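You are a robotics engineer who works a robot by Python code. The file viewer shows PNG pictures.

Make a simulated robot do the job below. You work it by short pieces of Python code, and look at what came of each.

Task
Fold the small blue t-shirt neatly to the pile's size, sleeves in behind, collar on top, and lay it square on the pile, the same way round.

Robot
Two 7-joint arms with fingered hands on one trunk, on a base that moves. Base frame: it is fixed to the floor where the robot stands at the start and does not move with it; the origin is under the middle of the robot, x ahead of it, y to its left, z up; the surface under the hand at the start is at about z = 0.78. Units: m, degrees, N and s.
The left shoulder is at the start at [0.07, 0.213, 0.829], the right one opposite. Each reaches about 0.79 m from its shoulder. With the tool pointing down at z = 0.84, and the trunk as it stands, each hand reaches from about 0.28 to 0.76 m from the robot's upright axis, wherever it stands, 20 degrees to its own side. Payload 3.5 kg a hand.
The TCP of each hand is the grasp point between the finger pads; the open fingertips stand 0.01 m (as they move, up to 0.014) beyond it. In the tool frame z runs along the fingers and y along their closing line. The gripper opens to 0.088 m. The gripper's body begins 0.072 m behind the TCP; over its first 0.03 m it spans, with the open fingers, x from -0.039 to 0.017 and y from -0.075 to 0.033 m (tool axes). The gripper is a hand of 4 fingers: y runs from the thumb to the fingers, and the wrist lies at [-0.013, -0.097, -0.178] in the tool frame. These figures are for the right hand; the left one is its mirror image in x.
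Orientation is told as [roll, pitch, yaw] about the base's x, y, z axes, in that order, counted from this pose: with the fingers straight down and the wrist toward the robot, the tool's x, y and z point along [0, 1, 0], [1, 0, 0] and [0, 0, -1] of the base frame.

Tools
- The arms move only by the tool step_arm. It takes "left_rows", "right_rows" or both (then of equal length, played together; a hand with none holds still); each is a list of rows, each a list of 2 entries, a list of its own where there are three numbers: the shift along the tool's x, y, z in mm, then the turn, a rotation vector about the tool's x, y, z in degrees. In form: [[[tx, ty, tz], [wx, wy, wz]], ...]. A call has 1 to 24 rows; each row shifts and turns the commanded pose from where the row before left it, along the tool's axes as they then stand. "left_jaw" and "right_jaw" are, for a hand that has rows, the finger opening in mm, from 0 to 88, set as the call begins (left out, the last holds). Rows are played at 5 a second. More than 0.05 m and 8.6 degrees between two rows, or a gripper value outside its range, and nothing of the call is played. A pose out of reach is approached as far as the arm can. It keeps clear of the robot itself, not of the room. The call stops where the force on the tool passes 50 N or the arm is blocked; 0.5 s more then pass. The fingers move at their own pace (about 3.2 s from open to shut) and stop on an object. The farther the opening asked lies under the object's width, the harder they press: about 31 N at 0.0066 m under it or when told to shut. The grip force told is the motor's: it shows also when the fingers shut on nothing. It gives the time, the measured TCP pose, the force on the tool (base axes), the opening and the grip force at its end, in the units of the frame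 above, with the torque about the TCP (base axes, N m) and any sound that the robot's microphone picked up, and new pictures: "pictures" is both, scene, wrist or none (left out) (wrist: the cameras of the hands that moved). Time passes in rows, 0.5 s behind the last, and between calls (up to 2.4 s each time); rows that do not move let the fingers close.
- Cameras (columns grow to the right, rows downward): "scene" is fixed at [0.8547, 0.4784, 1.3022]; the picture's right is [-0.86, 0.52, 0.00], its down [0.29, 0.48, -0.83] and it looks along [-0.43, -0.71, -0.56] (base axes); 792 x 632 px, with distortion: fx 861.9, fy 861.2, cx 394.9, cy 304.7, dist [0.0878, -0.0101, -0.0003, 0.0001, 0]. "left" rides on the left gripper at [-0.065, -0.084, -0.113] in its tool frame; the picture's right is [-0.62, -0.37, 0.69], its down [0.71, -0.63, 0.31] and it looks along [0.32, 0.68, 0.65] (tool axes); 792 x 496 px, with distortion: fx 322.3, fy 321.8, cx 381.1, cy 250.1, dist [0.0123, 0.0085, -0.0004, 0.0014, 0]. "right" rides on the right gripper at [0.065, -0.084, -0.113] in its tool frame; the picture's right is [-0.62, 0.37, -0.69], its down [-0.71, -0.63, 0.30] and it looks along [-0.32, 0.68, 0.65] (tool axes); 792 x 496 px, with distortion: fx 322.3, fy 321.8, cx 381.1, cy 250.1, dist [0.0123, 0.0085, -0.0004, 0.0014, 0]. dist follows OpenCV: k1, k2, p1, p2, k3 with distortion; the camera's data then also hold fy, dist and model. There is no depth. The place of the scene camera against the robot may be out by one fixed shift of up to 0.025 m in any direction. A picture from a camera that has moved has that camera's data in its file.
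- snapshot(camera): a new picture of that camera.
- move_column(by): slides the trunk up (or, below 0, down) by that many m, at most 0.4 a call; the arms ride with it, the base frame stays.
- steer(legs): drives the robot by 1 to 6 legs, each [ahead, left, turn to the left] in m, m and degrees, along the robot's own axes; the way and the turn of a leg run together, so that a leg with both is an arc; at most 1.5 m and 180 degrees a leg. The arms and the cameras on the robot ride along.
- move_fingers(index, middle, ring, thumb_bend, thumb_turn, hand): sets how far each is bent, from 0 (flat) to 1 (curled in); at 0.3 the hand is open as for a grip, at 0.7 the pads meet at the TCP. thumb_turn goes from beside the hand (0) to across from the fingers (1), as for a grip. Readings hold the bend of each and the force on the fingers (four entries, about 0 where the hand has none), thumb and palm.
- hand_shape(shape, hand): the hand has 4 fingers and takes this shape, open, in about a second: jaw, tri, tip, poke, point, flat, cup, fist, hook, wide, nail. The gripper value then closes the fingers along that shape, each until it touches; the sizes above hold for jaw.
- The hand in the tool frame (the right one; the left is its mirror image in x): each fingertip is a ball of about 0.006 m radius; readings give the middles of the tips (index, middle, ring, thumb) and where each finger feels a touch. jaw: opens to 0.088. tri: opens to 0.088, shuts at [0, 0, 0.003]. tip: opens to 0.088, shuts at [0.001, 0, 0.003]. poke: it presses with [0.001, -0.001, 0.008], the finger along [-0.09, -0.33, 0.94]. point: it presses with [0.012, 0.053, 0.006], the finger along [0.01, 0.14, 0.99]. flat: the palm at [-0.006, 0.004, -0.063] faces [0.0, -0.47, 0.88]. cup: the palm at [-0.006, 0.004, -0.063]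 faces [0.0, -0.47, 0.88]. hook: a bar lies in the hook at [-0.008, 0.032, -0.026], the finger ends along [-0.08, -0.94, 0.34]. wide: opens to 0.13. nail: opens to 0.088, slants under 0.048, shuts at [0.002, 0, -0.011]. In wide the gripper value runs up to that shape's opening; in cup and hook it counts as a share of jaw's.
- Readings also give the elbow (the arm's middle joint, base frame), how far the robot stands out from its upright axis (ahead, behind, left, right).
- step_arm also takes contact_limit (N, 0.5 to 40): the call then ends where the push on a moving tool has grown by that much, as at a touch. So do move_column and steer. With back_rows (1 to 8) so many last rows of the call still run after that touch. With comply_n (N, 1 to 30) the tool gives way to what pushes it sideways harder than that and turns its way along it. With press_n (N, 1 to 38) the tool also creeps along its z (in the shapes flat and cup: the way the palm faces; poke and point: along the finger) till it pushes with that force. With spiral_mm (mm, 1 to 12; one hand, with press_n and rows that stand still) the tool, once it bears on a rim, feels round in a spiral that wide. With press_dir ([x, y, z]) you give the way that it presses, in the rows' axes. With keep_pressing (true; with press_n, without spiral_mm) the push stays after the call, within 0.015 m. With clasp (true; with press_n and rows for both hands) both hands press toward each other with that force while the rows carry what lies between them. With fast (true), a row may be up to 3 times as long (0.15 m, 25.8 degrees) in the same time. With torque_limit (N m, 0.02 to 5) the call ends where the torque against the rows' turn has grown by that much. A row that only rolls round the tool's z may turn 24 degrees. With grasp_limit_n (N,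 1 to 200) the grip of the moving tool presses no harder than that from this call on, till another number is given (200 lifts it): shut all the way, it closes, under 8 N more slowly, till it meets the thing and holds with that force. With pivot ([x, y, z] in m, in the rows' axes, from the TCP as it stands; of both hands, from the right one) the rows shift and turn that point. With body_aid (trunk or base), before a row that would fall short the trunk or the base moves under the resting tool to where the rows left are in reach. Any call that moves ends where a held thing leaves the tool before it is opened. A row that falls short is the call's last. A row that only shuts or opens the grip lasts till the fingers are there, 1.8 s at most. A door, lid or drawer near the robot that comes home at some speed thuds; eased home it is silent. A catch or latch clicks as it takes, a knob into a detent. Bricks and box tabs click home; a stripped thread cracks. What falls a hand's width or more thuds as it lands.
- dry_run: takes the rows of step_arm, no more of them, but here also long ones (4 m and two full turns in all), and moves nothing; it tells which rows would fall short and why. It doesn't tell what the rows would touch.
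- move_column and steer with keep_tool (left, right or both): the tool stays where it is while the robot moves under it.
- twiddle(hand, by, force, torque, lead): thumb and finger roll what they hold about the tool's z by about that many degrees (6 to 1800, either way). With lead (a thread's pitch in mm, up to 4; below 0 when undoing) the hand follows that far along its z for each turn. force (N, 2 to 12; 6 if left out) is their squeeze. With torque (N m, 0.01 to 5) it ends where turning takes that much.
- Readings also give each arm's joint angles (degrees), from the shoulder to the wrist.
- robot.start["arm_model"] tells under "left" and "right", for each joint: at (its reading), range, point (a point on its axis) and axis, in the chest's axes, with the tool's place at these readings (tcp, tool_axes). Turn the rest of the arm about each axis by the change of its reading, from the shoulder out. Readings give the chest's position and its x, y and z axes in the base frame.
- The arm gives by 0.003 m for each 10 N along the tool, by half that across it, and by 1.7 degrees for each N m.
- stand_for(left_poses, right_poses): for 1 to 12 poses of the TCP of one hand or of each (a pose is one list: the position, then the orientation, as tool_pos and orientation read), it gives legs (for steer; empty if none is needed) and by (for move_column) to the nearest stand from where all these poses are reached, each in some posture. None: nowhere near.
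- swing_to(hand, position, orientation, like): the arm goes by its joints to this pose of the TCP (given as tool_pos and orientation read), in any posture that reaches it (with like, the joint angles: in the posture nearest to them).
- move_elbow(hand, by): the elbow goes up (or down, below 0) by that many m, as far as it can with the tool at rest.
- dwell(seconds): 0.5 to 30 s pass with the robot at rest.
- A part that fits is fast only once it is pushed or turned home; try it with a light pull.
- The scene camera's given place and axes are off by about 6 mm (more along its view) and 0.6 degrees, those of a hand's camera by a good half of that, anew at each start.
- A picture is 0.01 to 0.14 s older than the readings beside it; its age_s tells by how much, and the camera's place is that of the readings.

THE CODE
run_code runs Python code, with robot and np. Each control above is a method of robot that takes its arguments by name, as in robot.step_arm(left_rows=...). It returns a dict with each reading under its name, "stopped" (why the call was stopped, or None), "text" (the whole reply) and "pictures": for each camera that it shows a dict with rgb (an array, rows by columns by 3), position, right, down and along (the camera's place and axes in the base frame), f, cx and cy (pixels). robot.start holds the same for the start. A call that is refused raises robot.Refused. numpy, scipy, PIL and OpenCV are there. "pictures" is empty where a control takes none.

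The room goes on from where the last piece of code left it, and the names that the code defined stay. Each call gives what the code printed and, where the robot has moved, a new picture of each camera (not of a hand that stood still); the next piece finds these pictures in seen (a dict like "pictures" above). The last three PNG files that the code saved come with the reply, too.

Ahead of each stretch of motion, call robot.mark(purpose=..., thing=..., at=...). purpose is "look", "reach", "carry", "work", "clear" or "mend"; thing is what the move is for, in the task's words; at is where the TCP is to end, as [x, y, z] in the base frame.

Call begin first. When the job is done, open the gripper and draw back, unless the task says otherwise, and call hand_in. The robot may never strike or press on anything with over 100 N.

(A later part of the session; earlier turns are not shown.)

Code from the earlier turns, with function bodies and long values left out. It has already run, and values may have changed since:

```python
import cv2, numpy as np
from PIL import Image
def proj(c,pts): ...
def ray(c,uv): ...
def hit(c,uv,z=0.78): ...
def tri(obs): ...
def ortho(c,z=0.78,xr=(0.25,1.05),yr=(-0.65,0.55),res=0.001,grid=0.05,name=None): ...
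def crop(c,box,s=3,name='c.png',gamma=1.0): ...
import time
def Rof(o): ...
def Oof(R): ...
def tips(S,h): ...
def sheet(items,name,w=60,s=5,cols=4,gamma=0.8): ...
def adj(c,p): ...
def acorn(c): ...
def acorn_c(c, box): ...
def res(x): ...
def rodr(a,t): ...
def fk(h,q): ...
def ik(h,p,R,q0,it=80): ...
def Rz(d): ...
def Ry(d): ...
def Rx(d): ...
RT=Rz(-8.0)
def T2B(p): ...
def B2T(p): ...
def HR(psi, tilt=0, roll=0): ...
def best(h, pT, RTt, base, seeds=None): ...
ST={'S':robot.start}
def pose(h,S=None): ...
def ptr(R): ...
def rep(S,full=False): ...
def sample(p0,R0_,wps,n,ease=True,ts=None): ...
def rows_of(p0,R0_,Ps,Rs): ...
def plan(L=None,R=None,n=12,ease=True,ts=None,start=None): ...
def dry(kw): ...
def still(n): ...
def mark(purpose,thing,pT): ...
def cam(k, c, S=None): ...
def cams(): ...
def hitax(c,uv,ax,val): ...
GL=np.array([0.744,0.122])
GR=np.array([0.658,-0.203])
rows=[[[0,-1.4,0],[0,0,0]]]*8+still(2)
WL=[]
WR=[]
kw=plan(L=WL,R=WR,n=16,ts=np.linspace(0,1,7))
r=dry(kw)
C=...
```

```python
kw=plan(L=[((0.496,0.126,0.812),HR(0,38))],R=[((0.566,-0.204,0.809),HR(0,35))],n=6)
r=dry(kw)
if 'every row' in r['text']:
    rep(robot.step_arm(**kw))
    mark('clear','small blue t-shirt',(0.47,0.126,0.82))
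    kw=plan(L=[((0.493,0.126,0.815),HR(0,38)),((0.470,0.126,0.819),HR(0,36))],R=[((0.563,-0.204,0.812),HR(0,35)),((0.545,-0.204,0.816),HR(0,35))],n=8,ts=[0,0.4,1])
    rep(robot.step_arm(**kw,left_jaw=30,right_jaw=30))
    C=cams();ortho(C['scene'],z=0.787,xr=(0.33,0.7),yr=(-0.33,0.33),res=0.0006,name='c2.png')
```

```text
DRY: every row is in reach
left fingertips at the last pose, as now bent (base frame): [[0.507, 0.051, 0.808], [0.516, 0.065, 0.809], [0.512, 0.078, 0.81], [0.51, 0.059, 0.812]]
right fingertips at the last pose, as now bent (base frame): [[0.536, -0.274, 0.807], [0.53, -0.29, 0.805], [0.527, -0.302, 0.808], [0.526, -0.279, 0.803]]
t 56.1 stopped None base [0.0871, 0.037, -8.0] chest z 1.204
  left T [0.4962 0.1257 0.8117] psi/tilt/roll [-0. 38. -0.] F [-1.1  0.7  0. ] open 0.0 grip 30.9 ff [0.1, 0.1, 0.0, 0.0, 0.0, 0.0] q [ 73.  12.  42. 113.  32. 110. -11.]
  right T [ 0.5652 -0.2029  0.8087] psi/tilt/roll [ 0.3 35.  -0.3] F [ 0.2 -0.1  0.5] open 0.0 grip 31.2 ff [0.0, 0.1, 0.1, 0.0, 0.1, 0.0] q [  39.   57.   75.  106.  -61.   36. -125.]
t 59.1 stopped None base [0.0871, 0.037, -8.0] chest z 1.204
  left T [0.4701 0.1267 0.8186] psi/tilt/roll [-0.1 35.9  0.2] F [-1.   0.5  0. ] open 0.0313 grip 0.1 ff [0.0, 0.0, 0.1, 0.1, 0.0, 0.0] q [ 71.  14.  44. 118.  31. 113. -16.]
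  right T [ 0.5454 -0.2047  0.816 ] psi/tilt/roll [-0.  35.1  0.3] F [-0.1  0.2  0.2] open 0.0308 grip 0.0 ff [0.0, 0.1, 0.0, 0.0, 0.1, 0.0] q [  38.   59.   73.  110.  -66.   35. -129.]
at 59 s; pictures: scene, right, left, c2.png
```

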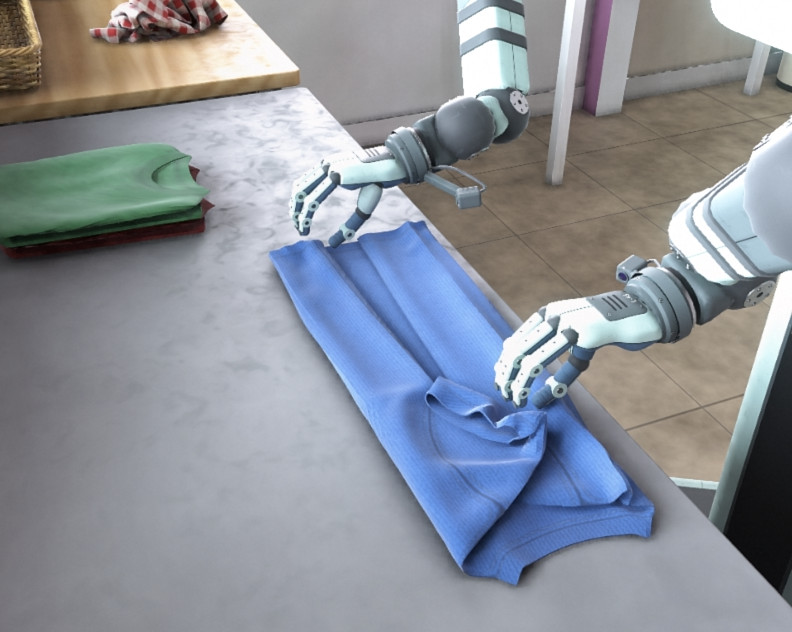

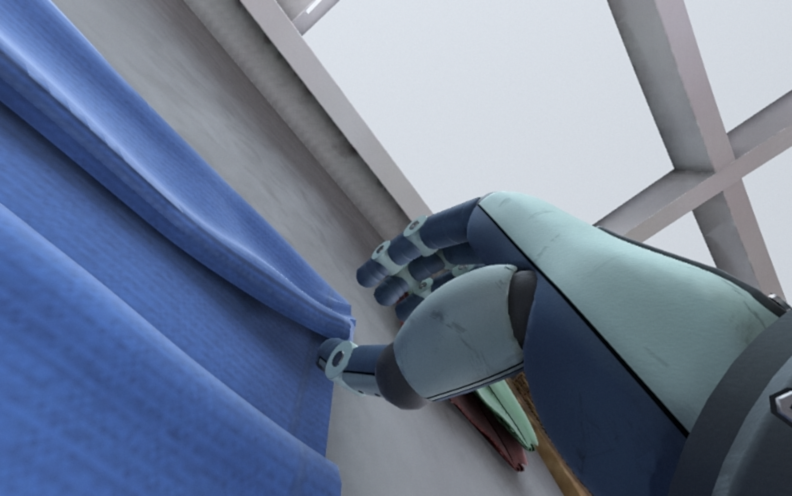

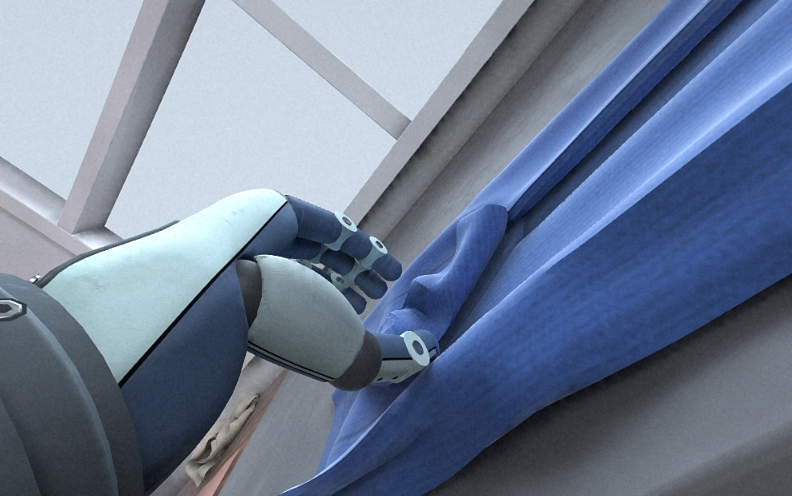

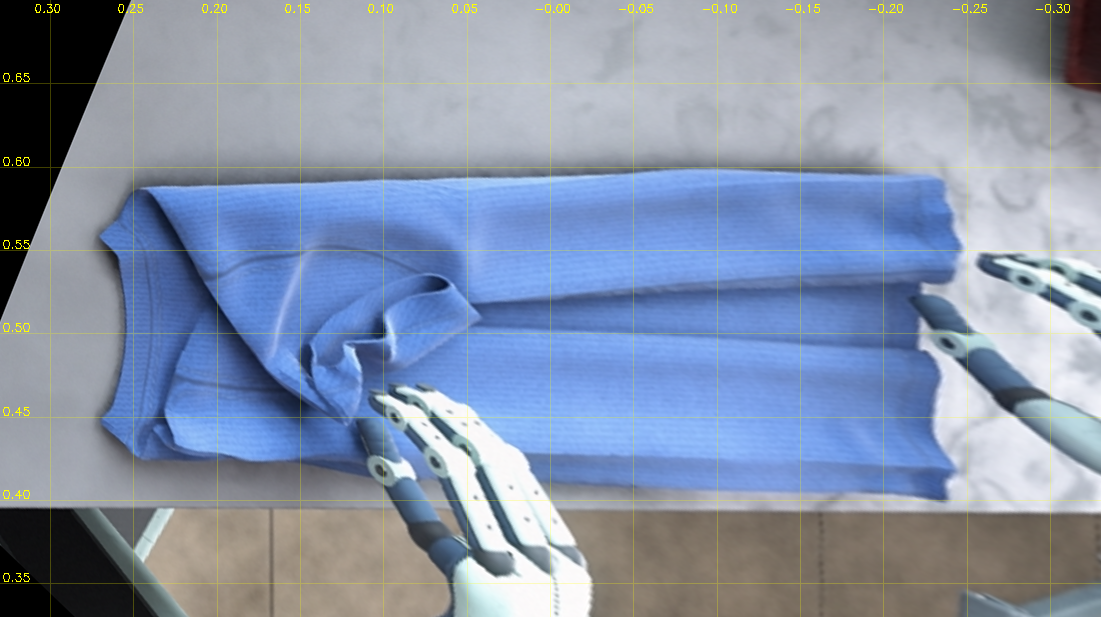

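```python
crop(C['scene'],(400,350,680,600),4,'c1.png',1.2);crop(C['left'],(310,170,600,430),4,'c3.png',0.7)
print(tri([(C['scene'],(441,377)),(C['left'],(506,207))]))
print(tri([(C['scene'],(426,396)),(C['left'],(472,205))]))
print(tips(ST['S'],'left')@RT)
```

```text
(array([0.5156, 0.0594, 0.7994]), [0.0009602752984862312, 0.0009602752984861888])
(array([0.5405, 0.0752, 0.8039]), [0.004511452519633901, 0.004511452519633774])
[[0.4882 0.1224 0.8284]
 [0.4898 0.1346 0.8274]
 [0.4873 0.1496 0.8312]
 [0.453  0.1273 0.8044]]
at 59 s; pictures: c1.png, c3.png
```

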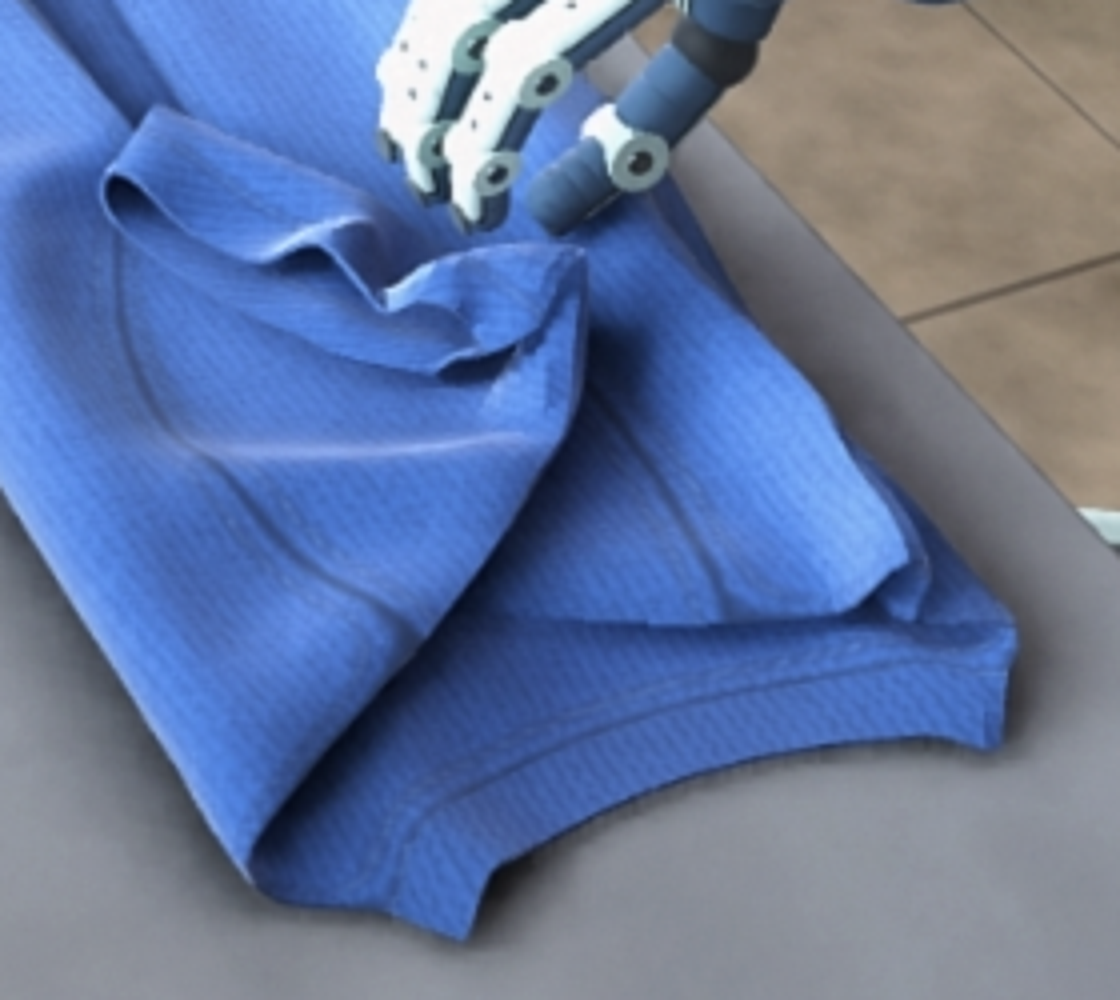

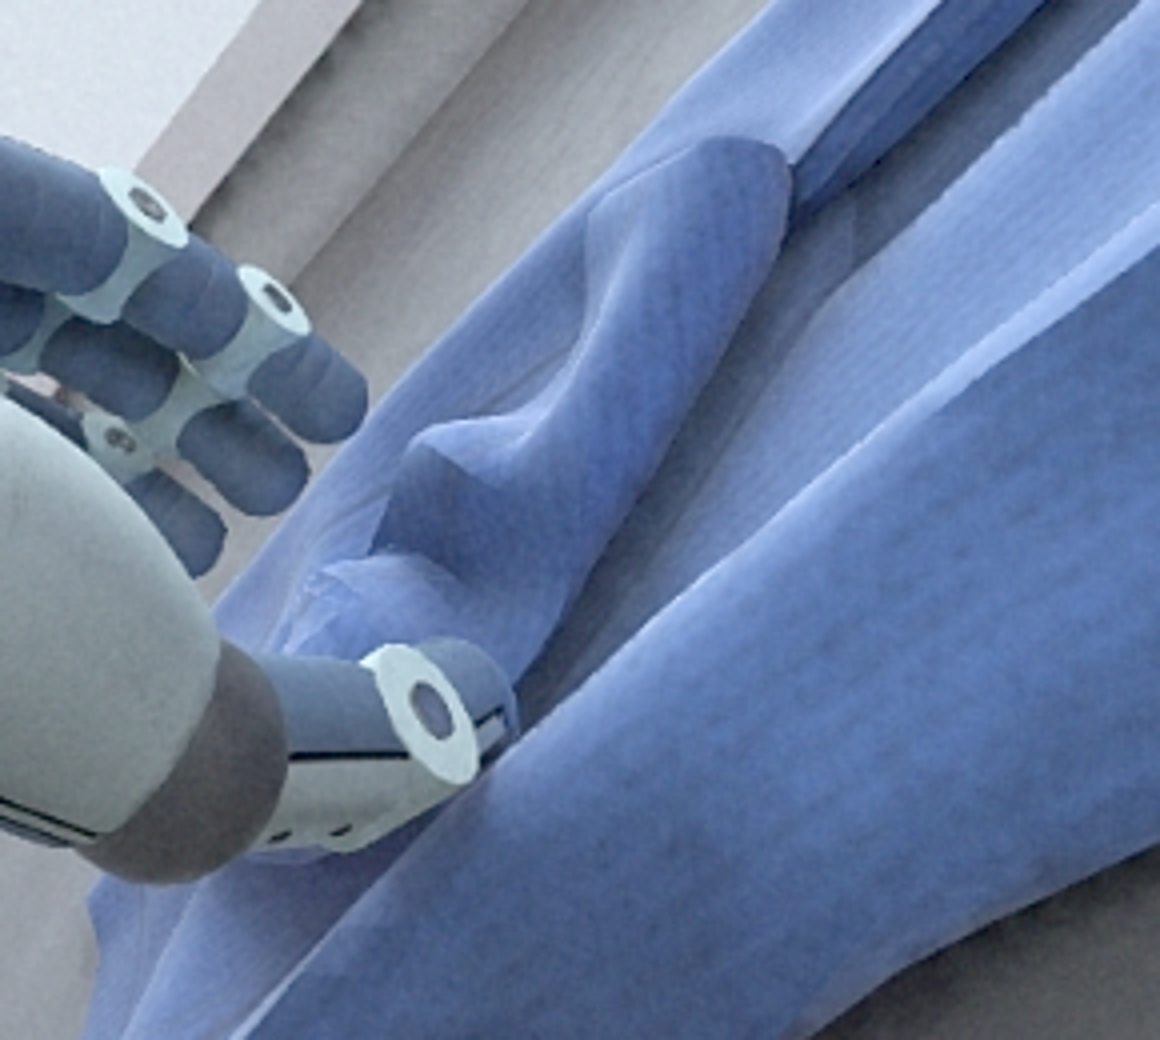

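```python
def mm(h,p,R,b): return best(h,p,R,b)[0]
t0=time.time()
for b in [(0.081,0.049,0,1.2),(0.081,0.049,0,1.12),(0.03,-0.08,15,1.12),(0.08,-0.15,25,1.12),(0.08,-0.15,25,1.2),(0.1,-0.25,35,1.15)]:
    print(b)
    for pl_,pr_ in ((-90,90),(-60,90)):
        print('   C',pl_,pr_,['%.0f/%.0f'%(mm('left',(0.43,v,z),HR(pl_,tl),b),mm('right',(0.572,v,z),HR(pr_,-tl),b)) for v,z,tl in((-0.22,0.79,0),(0.02,1.0,10),(0.235,0.81,20))])
    print('   D',['%d,%d: %.0f/%.0f'%(a,c,mm('left',(0.435,0.03,0.79),HR(a),b),mm('right',(0.575,0.03,0.79),HR(c),b)) for a,c in((0,90),(30,110),(50,130),(70,150))])
print(time.time()-t0)
```

```text
(0.081, 0.049, 0, 1.2)
   C -90 90 ['1/54', '18/41', '42/-152']
   C -60 90 ['4/54', '6/41', '28/-152']
   D ['0,90: 6/35', '30,110: -21/26', '50,130: -48/19', '70,150: -68/13']
(0.081, 0.049, 0, 1.12)
   C -90 90 ['3/58', '18/41', '31/-109']
   C -60 90 ['3/58', '6/41', '15/-109']
   D ['0,90: 4/40', '30,110: -16/31', '50,130: -37/22', '70,150: -52/16']
(0.03, -0.08, 15, 1.12)
   C -90 90 ['6/56', '40/38', '50/-108']
   C -60 90 ['10/56', '24/38', '48/-108']
   D ['0,90: 28/41', '30,110: 8/32', '50,130: 1/24', '70,150: -15/-4']
(0.08, -0.15, 25, 1.12)
   C -90 90 ['11/35', '39/43', '38/-85']
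   C -60 90 ['14/35', '22/43', '58/-85']
   D ['0,90: 21/49', '30,110: 12/41', '50,130: 4/33', '70,150: -4/25']
(0.08, -0.15, 25, 1.2)
   C -90 90 ['8/44', '38/45', '33/-90']
   C -60 90 ['15/44', '22/45', '51/-90']
   D ['0,90: 31/43', '30,110: 14/36', '50,130: 4/28', '70,150: -5/22']
(0.1, -0.25, 35, 1.15)
   C -90 90 ['15/30', '45/42', '-26/-83']
   C -60 90 ['22/30', '35/42', '38/-83']
   D ['0,90: 29/45', '30,110: 28/40', '50,130: 14/32', '70,150: 6/25']
4.8793370723724365
at 59 s; pictures: none, as the robot has not moved
```

```python
t0=time.time()
for b in [(0.081,0.049,0,1.2),(0.02,0.049,0,1.12),(0.02,0.1,0,1.12),(0.02,0.0,12,1.12),(0.0,0.04,12,1.1),(0.03,-0.04,25,1.12),(0.03,-0.1,30,1.12)]:
    print(b)
    print('   Lstart',['%d: %.0f'%(a,mm('left',(0.43,-0.22,0.79),HR(a),b)) for a in(-110,-90,-60)],'Lend',['%d: %.0f'%(a,mm('left',(0.44,0.235,0.81),HR(a,15),b)) for a in(-110,-90,-60)],'Rstart',['%d: %.0f'%(a,mm('right',(0.572,-0.22,0.79),HR(a),b)) for a in(60,90)])
    print('   Rend',['%d,%d: %.0f'%(a,t,mm('right',(0.572,0.235,0.81),HR(a,t),b)) for a in(60,90,110) for t in(-10,0,15)])
    print('   D',['%d,%d: %.0f/%.0f'%(a,c,mm('left',(0.435,0.03,0.79),HR(a),b),mm('right',(0.575,0.03,0.79),HR(c),b)) for a,c in((0,90),(30,110),(50,130))])
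print(time.time()-t0)
```

```text
(0.081, 0.049, 0, 1.2)
   Lstart ['-110: -72', '-90: 1', '-60: 4'] Lend ['-110: 46', '-90: 40', '-60: 27'] Rstart ['60: 59', '90: 54']
   Rend ['60,-10: -5', '60,0: 12', '60,15: 21', '90,-10: -69', '90,0: 4', '90,15: 14', '110,-10: -118', '110,0: -63', '110,15: -13']
   D ['0,90: 6/35', '30,110: -21/26', '50,130: -48/19']
(0.02, 0.049, 0, 1.12)
   Lstart ['-110: -86', '-90: -12', '-60: 2'] Lend ['-110: 55', '-90: 42', '-60: 27'] Rstart ['60: 64', '90: 53']
   Rend ['60,-10: -82', '60,0: 6', '60,15: 19', '90,-10: -90', '90,0: -54', '90,15: 8', '110,-10: -73', '110,0: -32', '110,15: -32']
   D ['0,90: 13/32', '30,110: 0/24', '50,130: -24/15']
(0.02, 0.1, 0, 1.12)
   Lstart ['-110: -196', '-90: -147', '-60: -111'] Lend ['-110: 52', '-90: 41', '-60: 24'] Rstart ['60: 64', '90: 45']
   Rend ['60,-10: 6', '60,0: 18', '60,15: 28', '90,-10: 0', '90,0: 10', '90,15: 20', '110,-10: -24', '110,0: -12', '110,15: -16']
   D ['0,90: 6/38', '30,110: -32/30', '50,130: -81/23']
(0.02, 0.0, 12, 1.12)
   Lstart ['-110: -142', '-90: -78', '-60: -27'] Lend ['-110: 45', '-90: 55', '-60: 40'] Rstart ['60: 52', '90: 58']
   Rend ['60,-10: 3', '60,0: 17', '60,15: 27', '90,-10: -16', '90,0: 10', '90,15: 23', '110,-10: -23', '110,0: -16', '110,15: -14']
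   D ['0,90: 16/45', '30,110: -4/37', '50,130: -37/29']
(0.0, 0.04, 12, 1.1)
   Lstart ['-110: -225', '-90: -177', '-60: -137'] Lend ['-110: 42', '-90: 53', '-60: 39'] Rstart ['60: 56', '90: 59']
   Rend ['60,-10: 12', '60,0: 24', '60,15: 34', '90,-10: 7', '90,0: 18', '90,15: 29', '110,-10: -11', '110,0: -7', '110,15: -8']
   D ['0,90: 10/48', '30,110: -31/40', '50,130: -86/34']
(0.03, -0.04, 25, 1.12)
   Lstart ['-110: -199', '-90: -144', '-60: -90'] Lend ['-110: 32', '-90: 41', '-60: 52'] Rstart ['60: 40', '90: 43']
   Rend ['60,-10: 20', '60,0: 30', '60,15: 40', '90,-10: 18', '90,0: 28', '90,15: 39', '110,-10: 13', '110,0: 21', '110,15: 29']
   D ['0,90: 16/53', '30,110: -14/52', '50,130: -67/42']
(0.03, -0.1, 30, 1.12)
   Lstart ['-110: -164', '-90: -99', '-60: -31'] Lend ['-110: -3', '-90: 37', '-60: 51'] Rstart ['60: 34', '90: 46']
   Rend ['60,-10: 13', '60,0: 25', '60,15: 36', '90,-10: 11', '90,0: 23', '90,15: 35', '110,-10: -12', '110,0: -3', '110,15: 23']
   D ['0,90: 23/55', '30,110: 4/52', '50,130: -29/43']
7.3618364334106445
at 59 s; pictures: none, as the robot has not moved
```

```python
t0=time.time();out=[]
for bu in (0.03,0.09):
 for bv in (-0.06,-0.11,-0.16,-0.21):
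  for hd in (12,20,28,36):
    b=(bu,bv,hd,1.17)
    s=[mm('left',(0.43,-0.22,0.79),HR(-70),b),mm('left',(0.445,0.23,0.81),HR(-75,15),b),mm('right',(0.572,-0.22,0.79),HR(88),b),mm('right',(0.572,0.23,0.81),HR(85,0),b),mm('left',(0.435,0.03,0.79),HR(25),b),mm('right',(0.575,0.03,0.79),HR(115),b)]
    out.append((min(s),b,np.round(s)))
out.sort(key=lambda t:-t[0])
for o in out[:10]:print(o)
print(time.time()-t0)
```

```text
(np.float64(5.894981402940802), (0.09, -0.16, 28, 1.17), array([13., 51., 36.,  6., 17., 39.]))
(np.float64(5.77597001301809), (0.09, -0.11, 20, 1.17), array([13., 56., 42.,  6.,  8., 35.]))
(np.float64(5.657084120117824), (0.09, -0.16, 36, 1.17), array([ 6., 41., 33., 24., 16., 51.]))
(np.float64(5.58676327176776), (0.09, -0.11, 28, 1.17), array([ 6., 50., 38., 22.,  7., 46.]))
(np.float64(2.17670910787896), (0.09, -0.06, 12, 1.17), array([12., 46., 48.,  5.,  2., 31.]))
(np.float64(0.5078761691506525), (0.09, -0.06, 20, 1.17), array([ 5., 53., 42., 20.,  1., 41.]))
(np.float64(-2.0074853503789676), (0.09, -0.21, 36, 1.17), array([13., 26., 32., -2., 26., 44.]))
(np.float64(-5.680013498024598), (0.03, -0.06, 20, 1.17), array([-6., 52., 58., 12.,  6., 37.]))
(np.float64(-10.337153306540026), (0.03, -0.11, 28, 1.17), array([-10.,  43.,  50.,  14.,  12.,  43.]))
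(np.float64(-18.59876851569076), (0.03, -0.06, 12, 1.17), array([  9.,  60.,  62., -19.,   9.,  26.]))
8.385421752929688
at 59 s; pictures: none, as the robot has not moved
```

```python
mark('reach','sleeve of the blue t-shirt',(0.546,0.116,0.79))
pl,Rl=pose('left');pr,Rr=pose('right')
kw=plan(L=[(pl+[0,0,0.025],HR(4,28)),((0.53,0.118,0.84),HR(16,2)),((0.546,0.116,0.815),HR(20,-8)),((0.546,0.116,0.794),HR(20,-8))],
        R=[(pr+[-0.003,0,0.025],HR(3,32)),((0.55,-0.21,0.865),HR(25,15)),((0.555,-0.215,0.875),HR(35,8)),((0.56,-0.22,0.88),HR(42,3))],n=12,ts=[0,0.22,0.6,0.83,1])
r=dry(kw)
if 'every row' in r['text']:
    rep(robot.step_arm(**kw,left_jaw=13,right_jaw=36))
    rep(robot.step_arm(left_rows=still(5),press_n=2.5))
    C=cams();crop(C['scene'],(380,300,680,600),3,'c1.png',1.2)
```

```text
DRY: every row is in reach
left fingertips at the last pose, as now bent (base frame): [[0.578, 0.037, 0.788], [0.575, 0.051, 0.787], [0.572, 0.065, 0.791], [0.535, 0.033, 0.795]]
right fingertips at the last pose, as now bent (base frame): [[0.538, -0.279, 0.878], [0.546, -0.291, 0.878], [0.554, -0.303, 0.881], [0.505, -0.307, 0.877]]
t 62.1 stopped None base [0.0871, 0.037, -8.0] chest z 1.2051
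  left T [0.5466 0.1157 0.7949] psi/tilt/roll [19.9 -7.7 -0.1] F [-0.3 -0.   2.6] open 0.0136 grip 0.2 ff [0.0, 0.1, 0.1, 0.1, 0.0, 0.1] q [  22.   16.  130.  101.   -4.   92. -115.]
  right T [ 0.5591 -0.2197  0.8801] psi/tilt/roll [41.6  2.9  0.1] F [ 0.1 -0.2 -0.2] open 0.0354 grip 0.1 ff [0.0, 0.0, 0.1, 0.0, 0.1, 0.0] q [  75.   72.   87.  107.   35.    2. -102.]
t 63.7 stopped None base [0.0871, 0.037, -8.0] chest z 1.205
  left T [0.5462 0.1155 0.7948] psi/tilt/roll [19.9 -7.7 -0. ] F [-1.   0.4  2.8] open 0.0147 grip 0.0 ff [0.0, 0.0, 0.0, 0.0, 0.0, 0.0] q [  22.   16.  130.  101.   -4.   92. -115.]
  right T [ 0.5592 -0.2196  0.8802] psi/tilt/roll [41.6  2.9  0. ] F [-0.1 -0.1  0. ] open 0.0354 grip 0.0 ff [0.1, 0.1, 0.0, 0.0, 0.0, 0.0] q [  75.   72.   87.  107.   35.    2. -102.]
at 64 s; pictures: scene, right, left, c1.png
```

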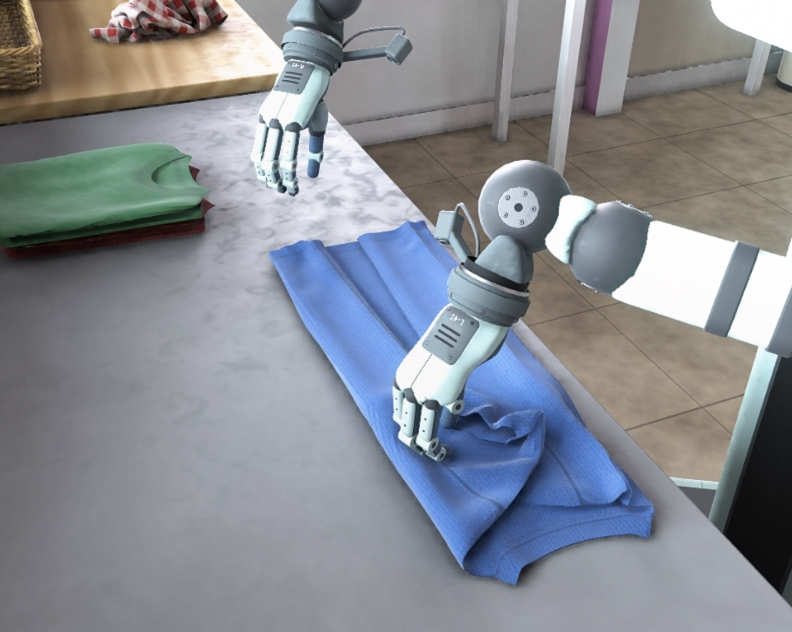

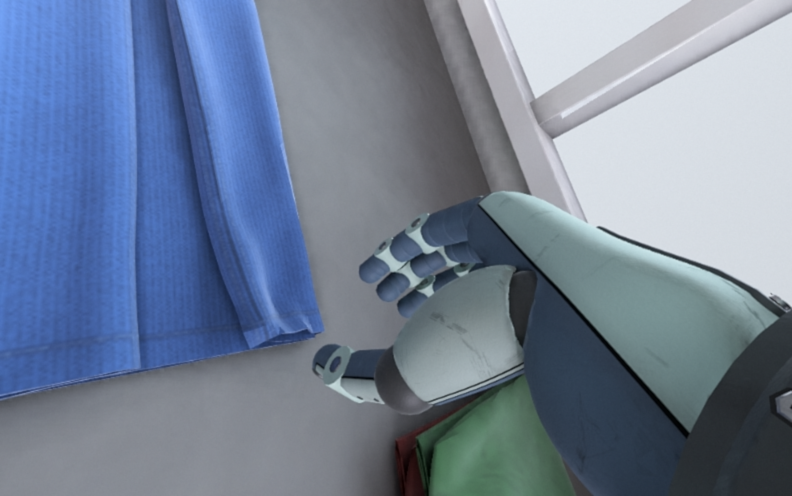

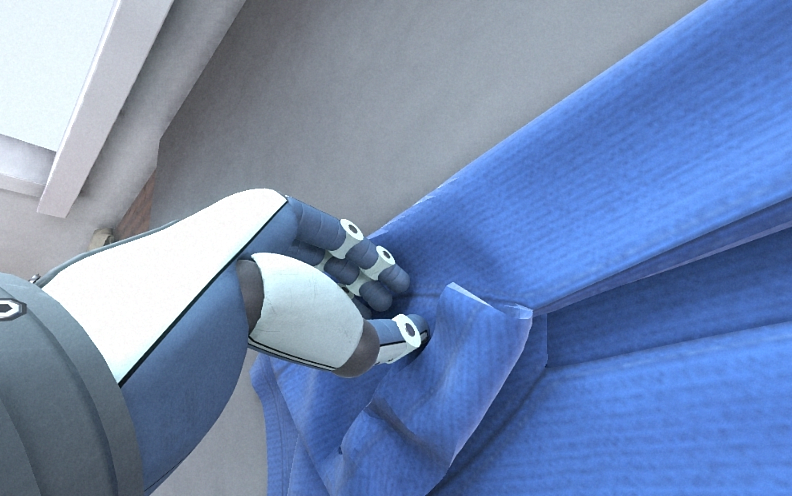

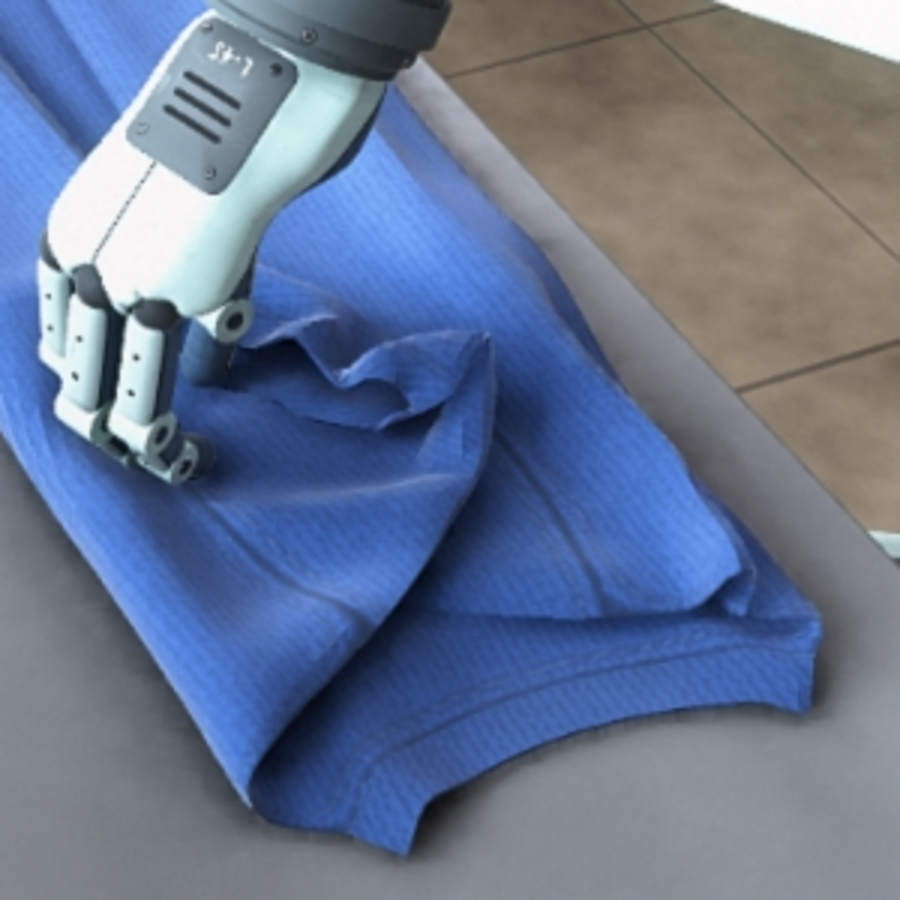

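```python
mark('work','sleeve of the blue t-shirt',(0.546,0.116,0.795))
rep(robot.move_fingers(thumb_bend=0.0,hand='left'))
print(tips(ST['S'],'left')@RT,ST['S']['left_bend'])
C=cams();crop(C['scene'],(380,300,680,600),3,'c1.png',1.2)
```

```text
t 64.6 stopped None base [0.0871, 0.037, -8.0] chest z 1.205
  left T [0.5462 0.1155 0.7949] psi/tilt/roll [20.  -7.7  0. ] F [-1.2  0.5  2.8] open 0.0603 grip 0.0 ff [0.0, 0.0, 0.0, 0.0, 0.1, 0.1] q [  23.   16.  130.  101.   -4.   92. -115.]
  right T [ 0.5592 -0.2196  0.8802] psi/tilt/roll [41.6  3.  -0. ] F [ 0.  -0.1  0. ] open 0.0354 grip 0.1 ff [0.0, 0.0, 0.0, 0.0, 0.0, 0.0] q [  75.   72.   87.  107.   35.    2. -102.]
[[0.5596 0.1151 0.7902]
 [0.5549 0.1282 0.7902]
 [0.55   0.1416 0.7932]
 [0.4875 0.101  0.8071]] [0.64, 0.64, 0.64, 0.1, 1.0]
at 65 s; pictures: scene, left, c1.png
```

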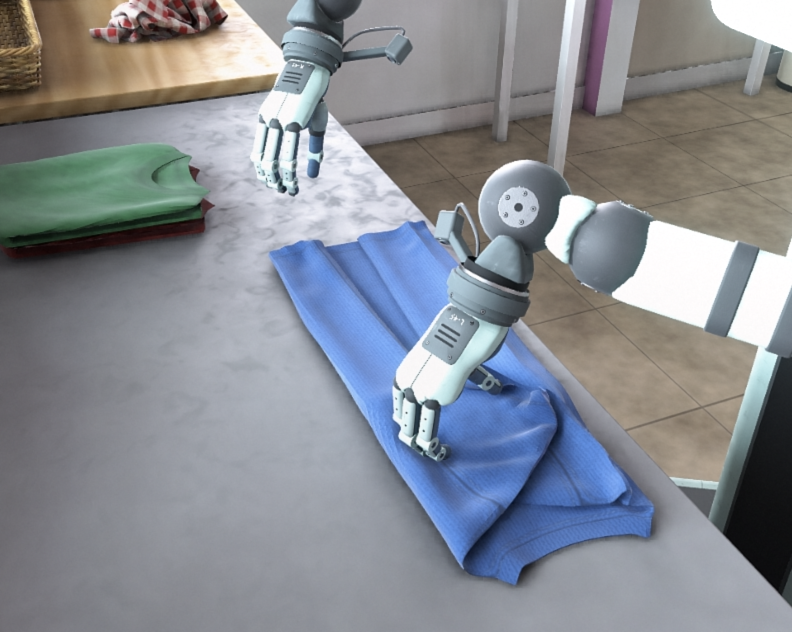

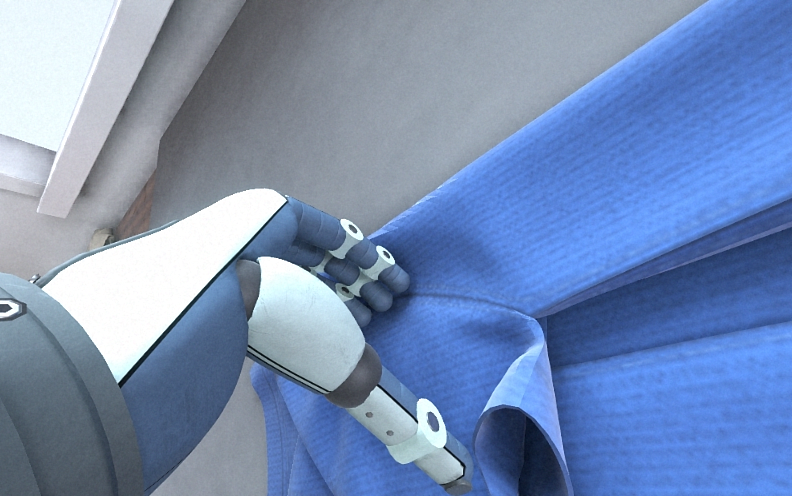

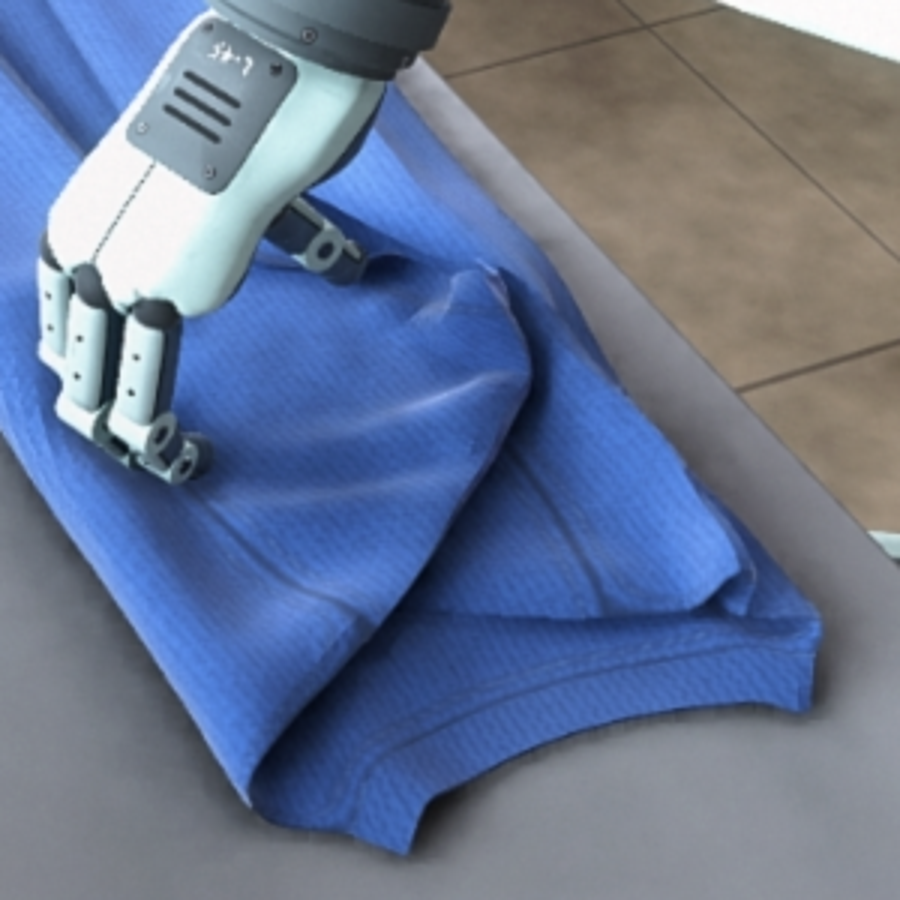

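```python
C=cams();crop(C['left'],(400,280,640,496),4,'c1.png',0.9);crop(C['scene'],(430,340,590,440),6,'c2.png',1.0)
print(tips(ST['S'],'left')@RT)
for z in (0.795,0.805,0.815): print(z,hit(C['left'],[(505,408),(540,318),(560,470),(478,440)],z)[:,:2].ravel())
```

```text
[[0.5596 0.1151 0.7902]
 [0.5549 0.1282 0.7902]
 [0.55   0.1416 0.7932]
 [0.4875 0.101  0.8071]]
0.795 [0.495  0.0819 0.5195 0.0583 0.476  0.0722 0.487  0.0959]
0.805 [0.4956 0.0779 0.5181 0.0562 0.478  0.0689 0.4882 0.0907]
0.815 [0.4961 0.0738 0.5167 0.054  0.4801 0.0656 0.4894 0.0855]
at 65 s; pictures: c1.png, c2.png
```

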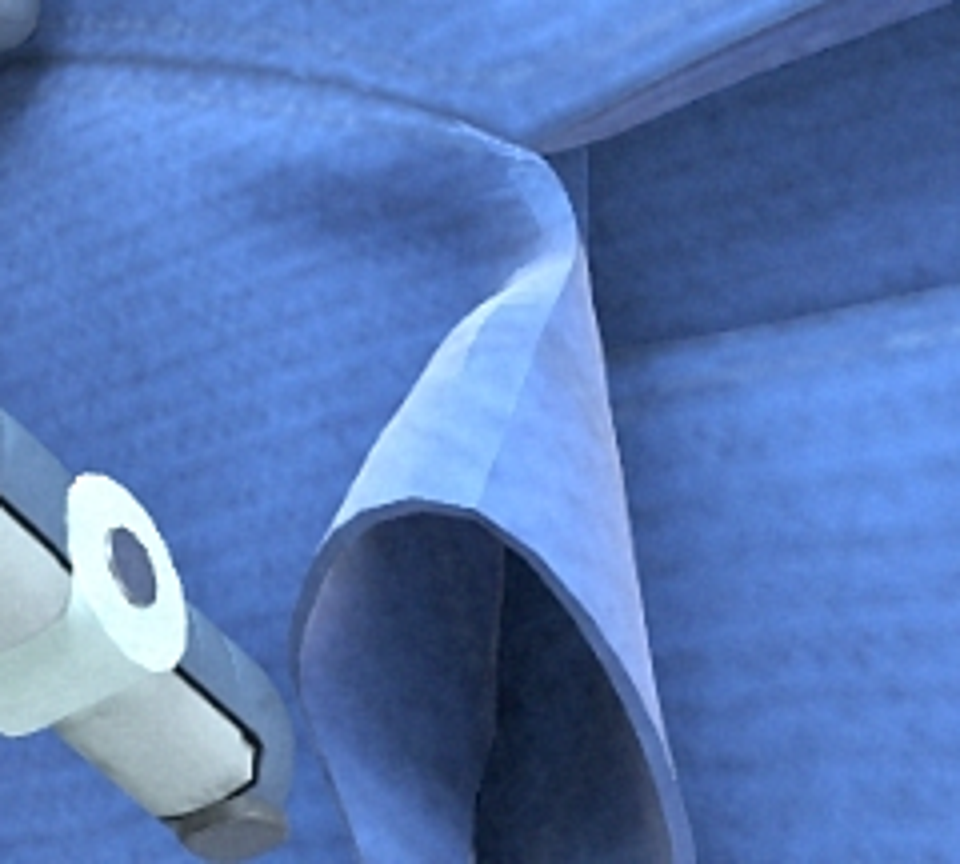

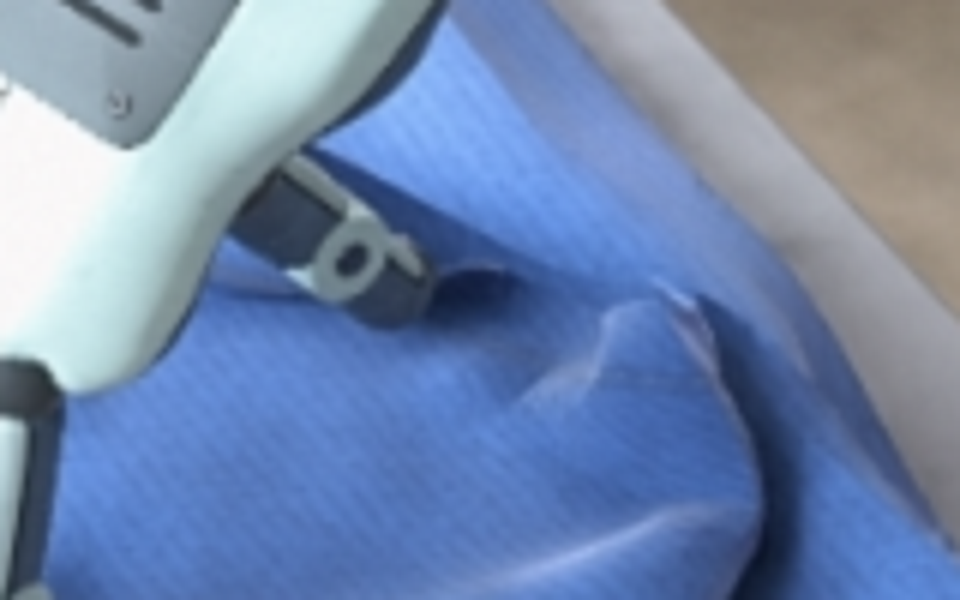

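```python
kw=plan(L=[((0.546,0.115,0.806),HR(20,2)),((0.538,0.072,0.806),HR(20,2)),((0.53,0.055,0.83),HR(15,2)),((0.51,0.02,0.89),HR(-10,0))],n=13,ts=[0,0.15,0.5,0.68,1])
r=dry(kw)
if 'every row' in r['text']:
    rep(robot.step_arm(**kw))
    C=cams();ortho(C['scene'],z=0.787,xr=(0.33,0.7),yr=(-0.33,0.33),res=0.0006,name='c2.png')
```

```text
DRY: every row is in reach
left fingertips at the last pose, as now bent (base frame): [[0.519, -0.06, 0.887], [0.523, -0.047, 0.887], [0.527, -0.033, 0.89], [0.449, -0.025, 0.897]]
t 66.4 stopped stopped in row 5 (left hand): the held thing left the tool; the commanded pose is now the measured one base [0.0871, 0.037, -8.0] chest z 1.205
  left T [0.5449 0.108  0.8055] psi/tilt/roll [19.9  1.7  0.1] F [-0.3  0.4  0.3] open 0.0639 grip 0.1 ff [0.0, 0.0, 0.0, 0.0, 0.1, 0.0] q [ 34.  23. 110. 104.  -6.  93. -99.]
  right T [ 0.5596 -0.22    0.88  ] psi/tilt/roll [41.6  3.   0.1] F [-0.2 -0.1 -0.1] open 0.0354 grip 0.0 ff [0.0, 0.0, 0.0, 0.0, 0.1, 0.0] q [  75.   72.   87.  107.   35.    2. -102.]
at 67 s; pictures: scene, left, c2.png
```

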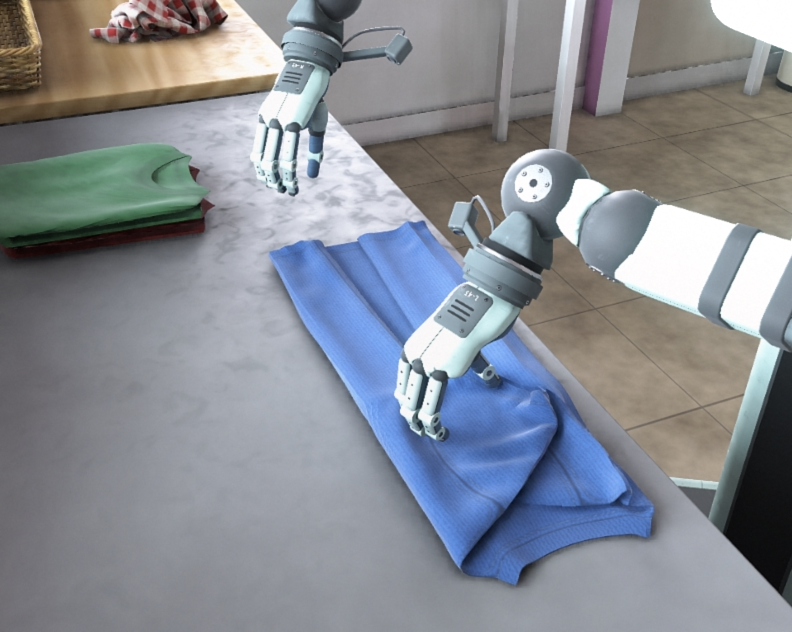

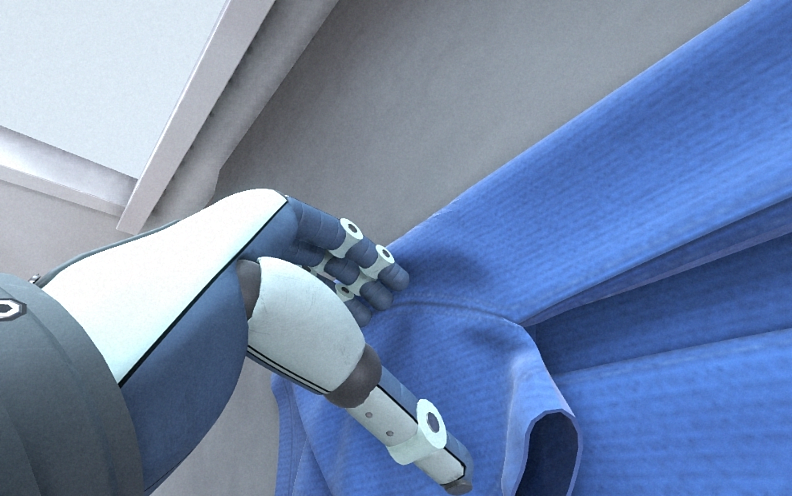

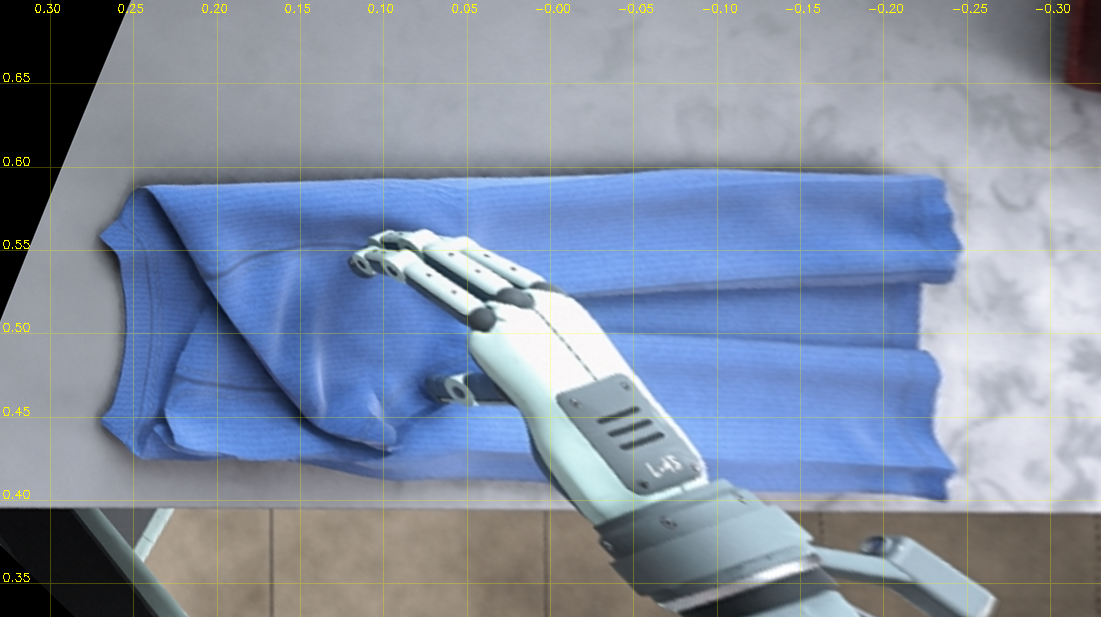

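```python
kw=plan(L=[((0.538,0.075,0.806),HR(20,2)),((0.53,0.058,0.83),HR(15,2)),((0.51,0.02,0.89),HR(-10,0))],n=10,ts=[0,0.36,0.58,1])
rep(robot.step_arm(**kw))
C=cams();ortho(C['scene'],z=0.787,xr=(0.33,0.7),yr=(-0.33,0.33),res=0.0006,name='c2.png')
```

```text
t 69.1 stopped None base [0.0871, 0.037, -8.0] chest z 1.205
  left T [0.5096 0.0203 0.8905] psi/tilt/roll [-9.7  0.2  0.1] F [-0.4  0.1  0.2] open 0.0642 grip 0.0 ff [0.0, 0.0, 0.1, 0.0, 0.0, 0.0] q [  25.   10.  126.  115.    3.   96. -130.]
  right T [ 0.5594 -0.2198  0.88  ] psi/tilt/roll [41.6  2.9  0. ] F [ 0.  -0.2 -0.2] open 0.0354 grip 0.1 ff [0.0, 0.0, 0.0, 0.0, 0.1, 0.0] q [  75.   72.   87.  107.   35.    2. -102.]
at 69 s; pictures: scene, left, c2.png
```

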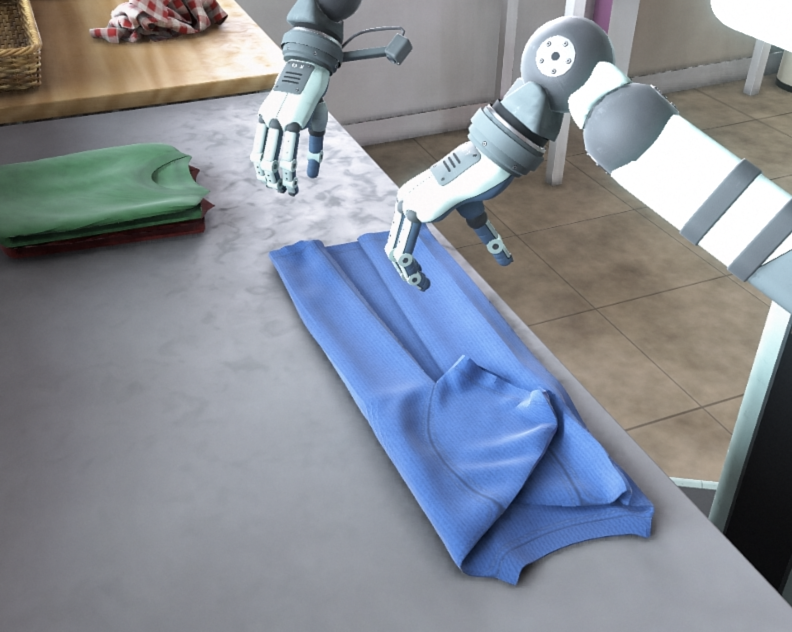

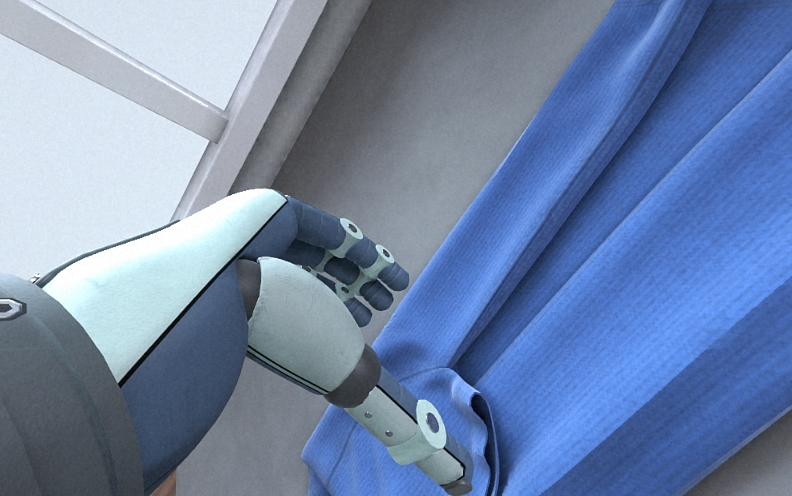

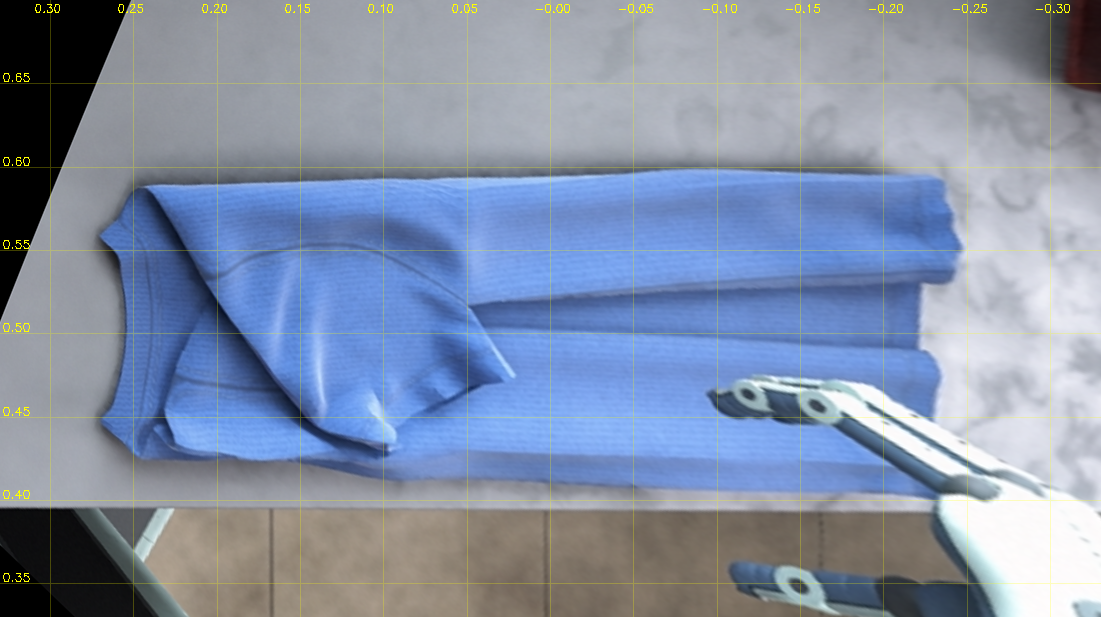

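```python
def baseT(S=None):
    b=(S or ST['S'])['robot x, y, heading'];p=B2T([b[0],b[1]]);return np.array([p[0],p[1],b[2]+8.0])
def leg_to(u,v,hd):
    b=baseT();d=Rz(-b[2])[:2,:2]@(np.array([u,v])-b[:2]);th=np.radians(hd-b[2])
    V=np.eye(2) if abs(th)<1e-4 else np.array([[np.sin(th)/th,-(1-np.cos(th))/th],[(1-np.cos(th))/th,np.sin(th)/th]])
    a=np.linalg.solve(V,d);return [round(float(a[0]),4),round(float(a[1]),4),round(float(hd-b[2]),2)]
mark('reach','hem of the blue t-shirt',(0.43,-0.22,0.79))
lg=leg_to(0.09,-0.15,30);print(lg)
rep(robot.steer(legs=[lg],keep_tool='left'));print(baseT())
C=cams()
a=ortho(C['left'],z=0.783,xr=(0.35,0.68),yr=(-0.3,0.3),res=0.0008);b=ortho(C['right'],z=0.787,xr=(0.35,0.68),yr=(-0.3,0.3),res=0.0008)
Image.fromarray(np.vstack([a,b])).save('c1.png')
```

```text
[-0.0433, -0.1965, 30.0]
t 72.8 stopped None base [0.0647, -0.091, 12.1] chest z 1.2052
  left T [0.5101 0.0217 0.8901] psi/tilt/roll [-9.8 -0.1 -0.1] F [-0.4 -0.1  0.3] open 0.0642 grip 0.1 ff [0.1, 0.1, 0.1, 0.0, 0.0, 0.1] q [  14.   -6.  147.  110.   14.   88. -162.]
  right T [ 0.6186 -0.1712  0.88  ] psi/tilt/roll [62.   2.9 -0. ] F [-0.2 -0.  -0.2] open 0.0354 grip 0.2 ff [0.0, 0.0, 0.0, 0.0, 0.0, 0.0] q [  75.   72.   87.  107.   35.    2. -102.]
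[ 0.0767 -0.0811 20.1   ]
at 73 s; pictures: scene, right, c1.png
```

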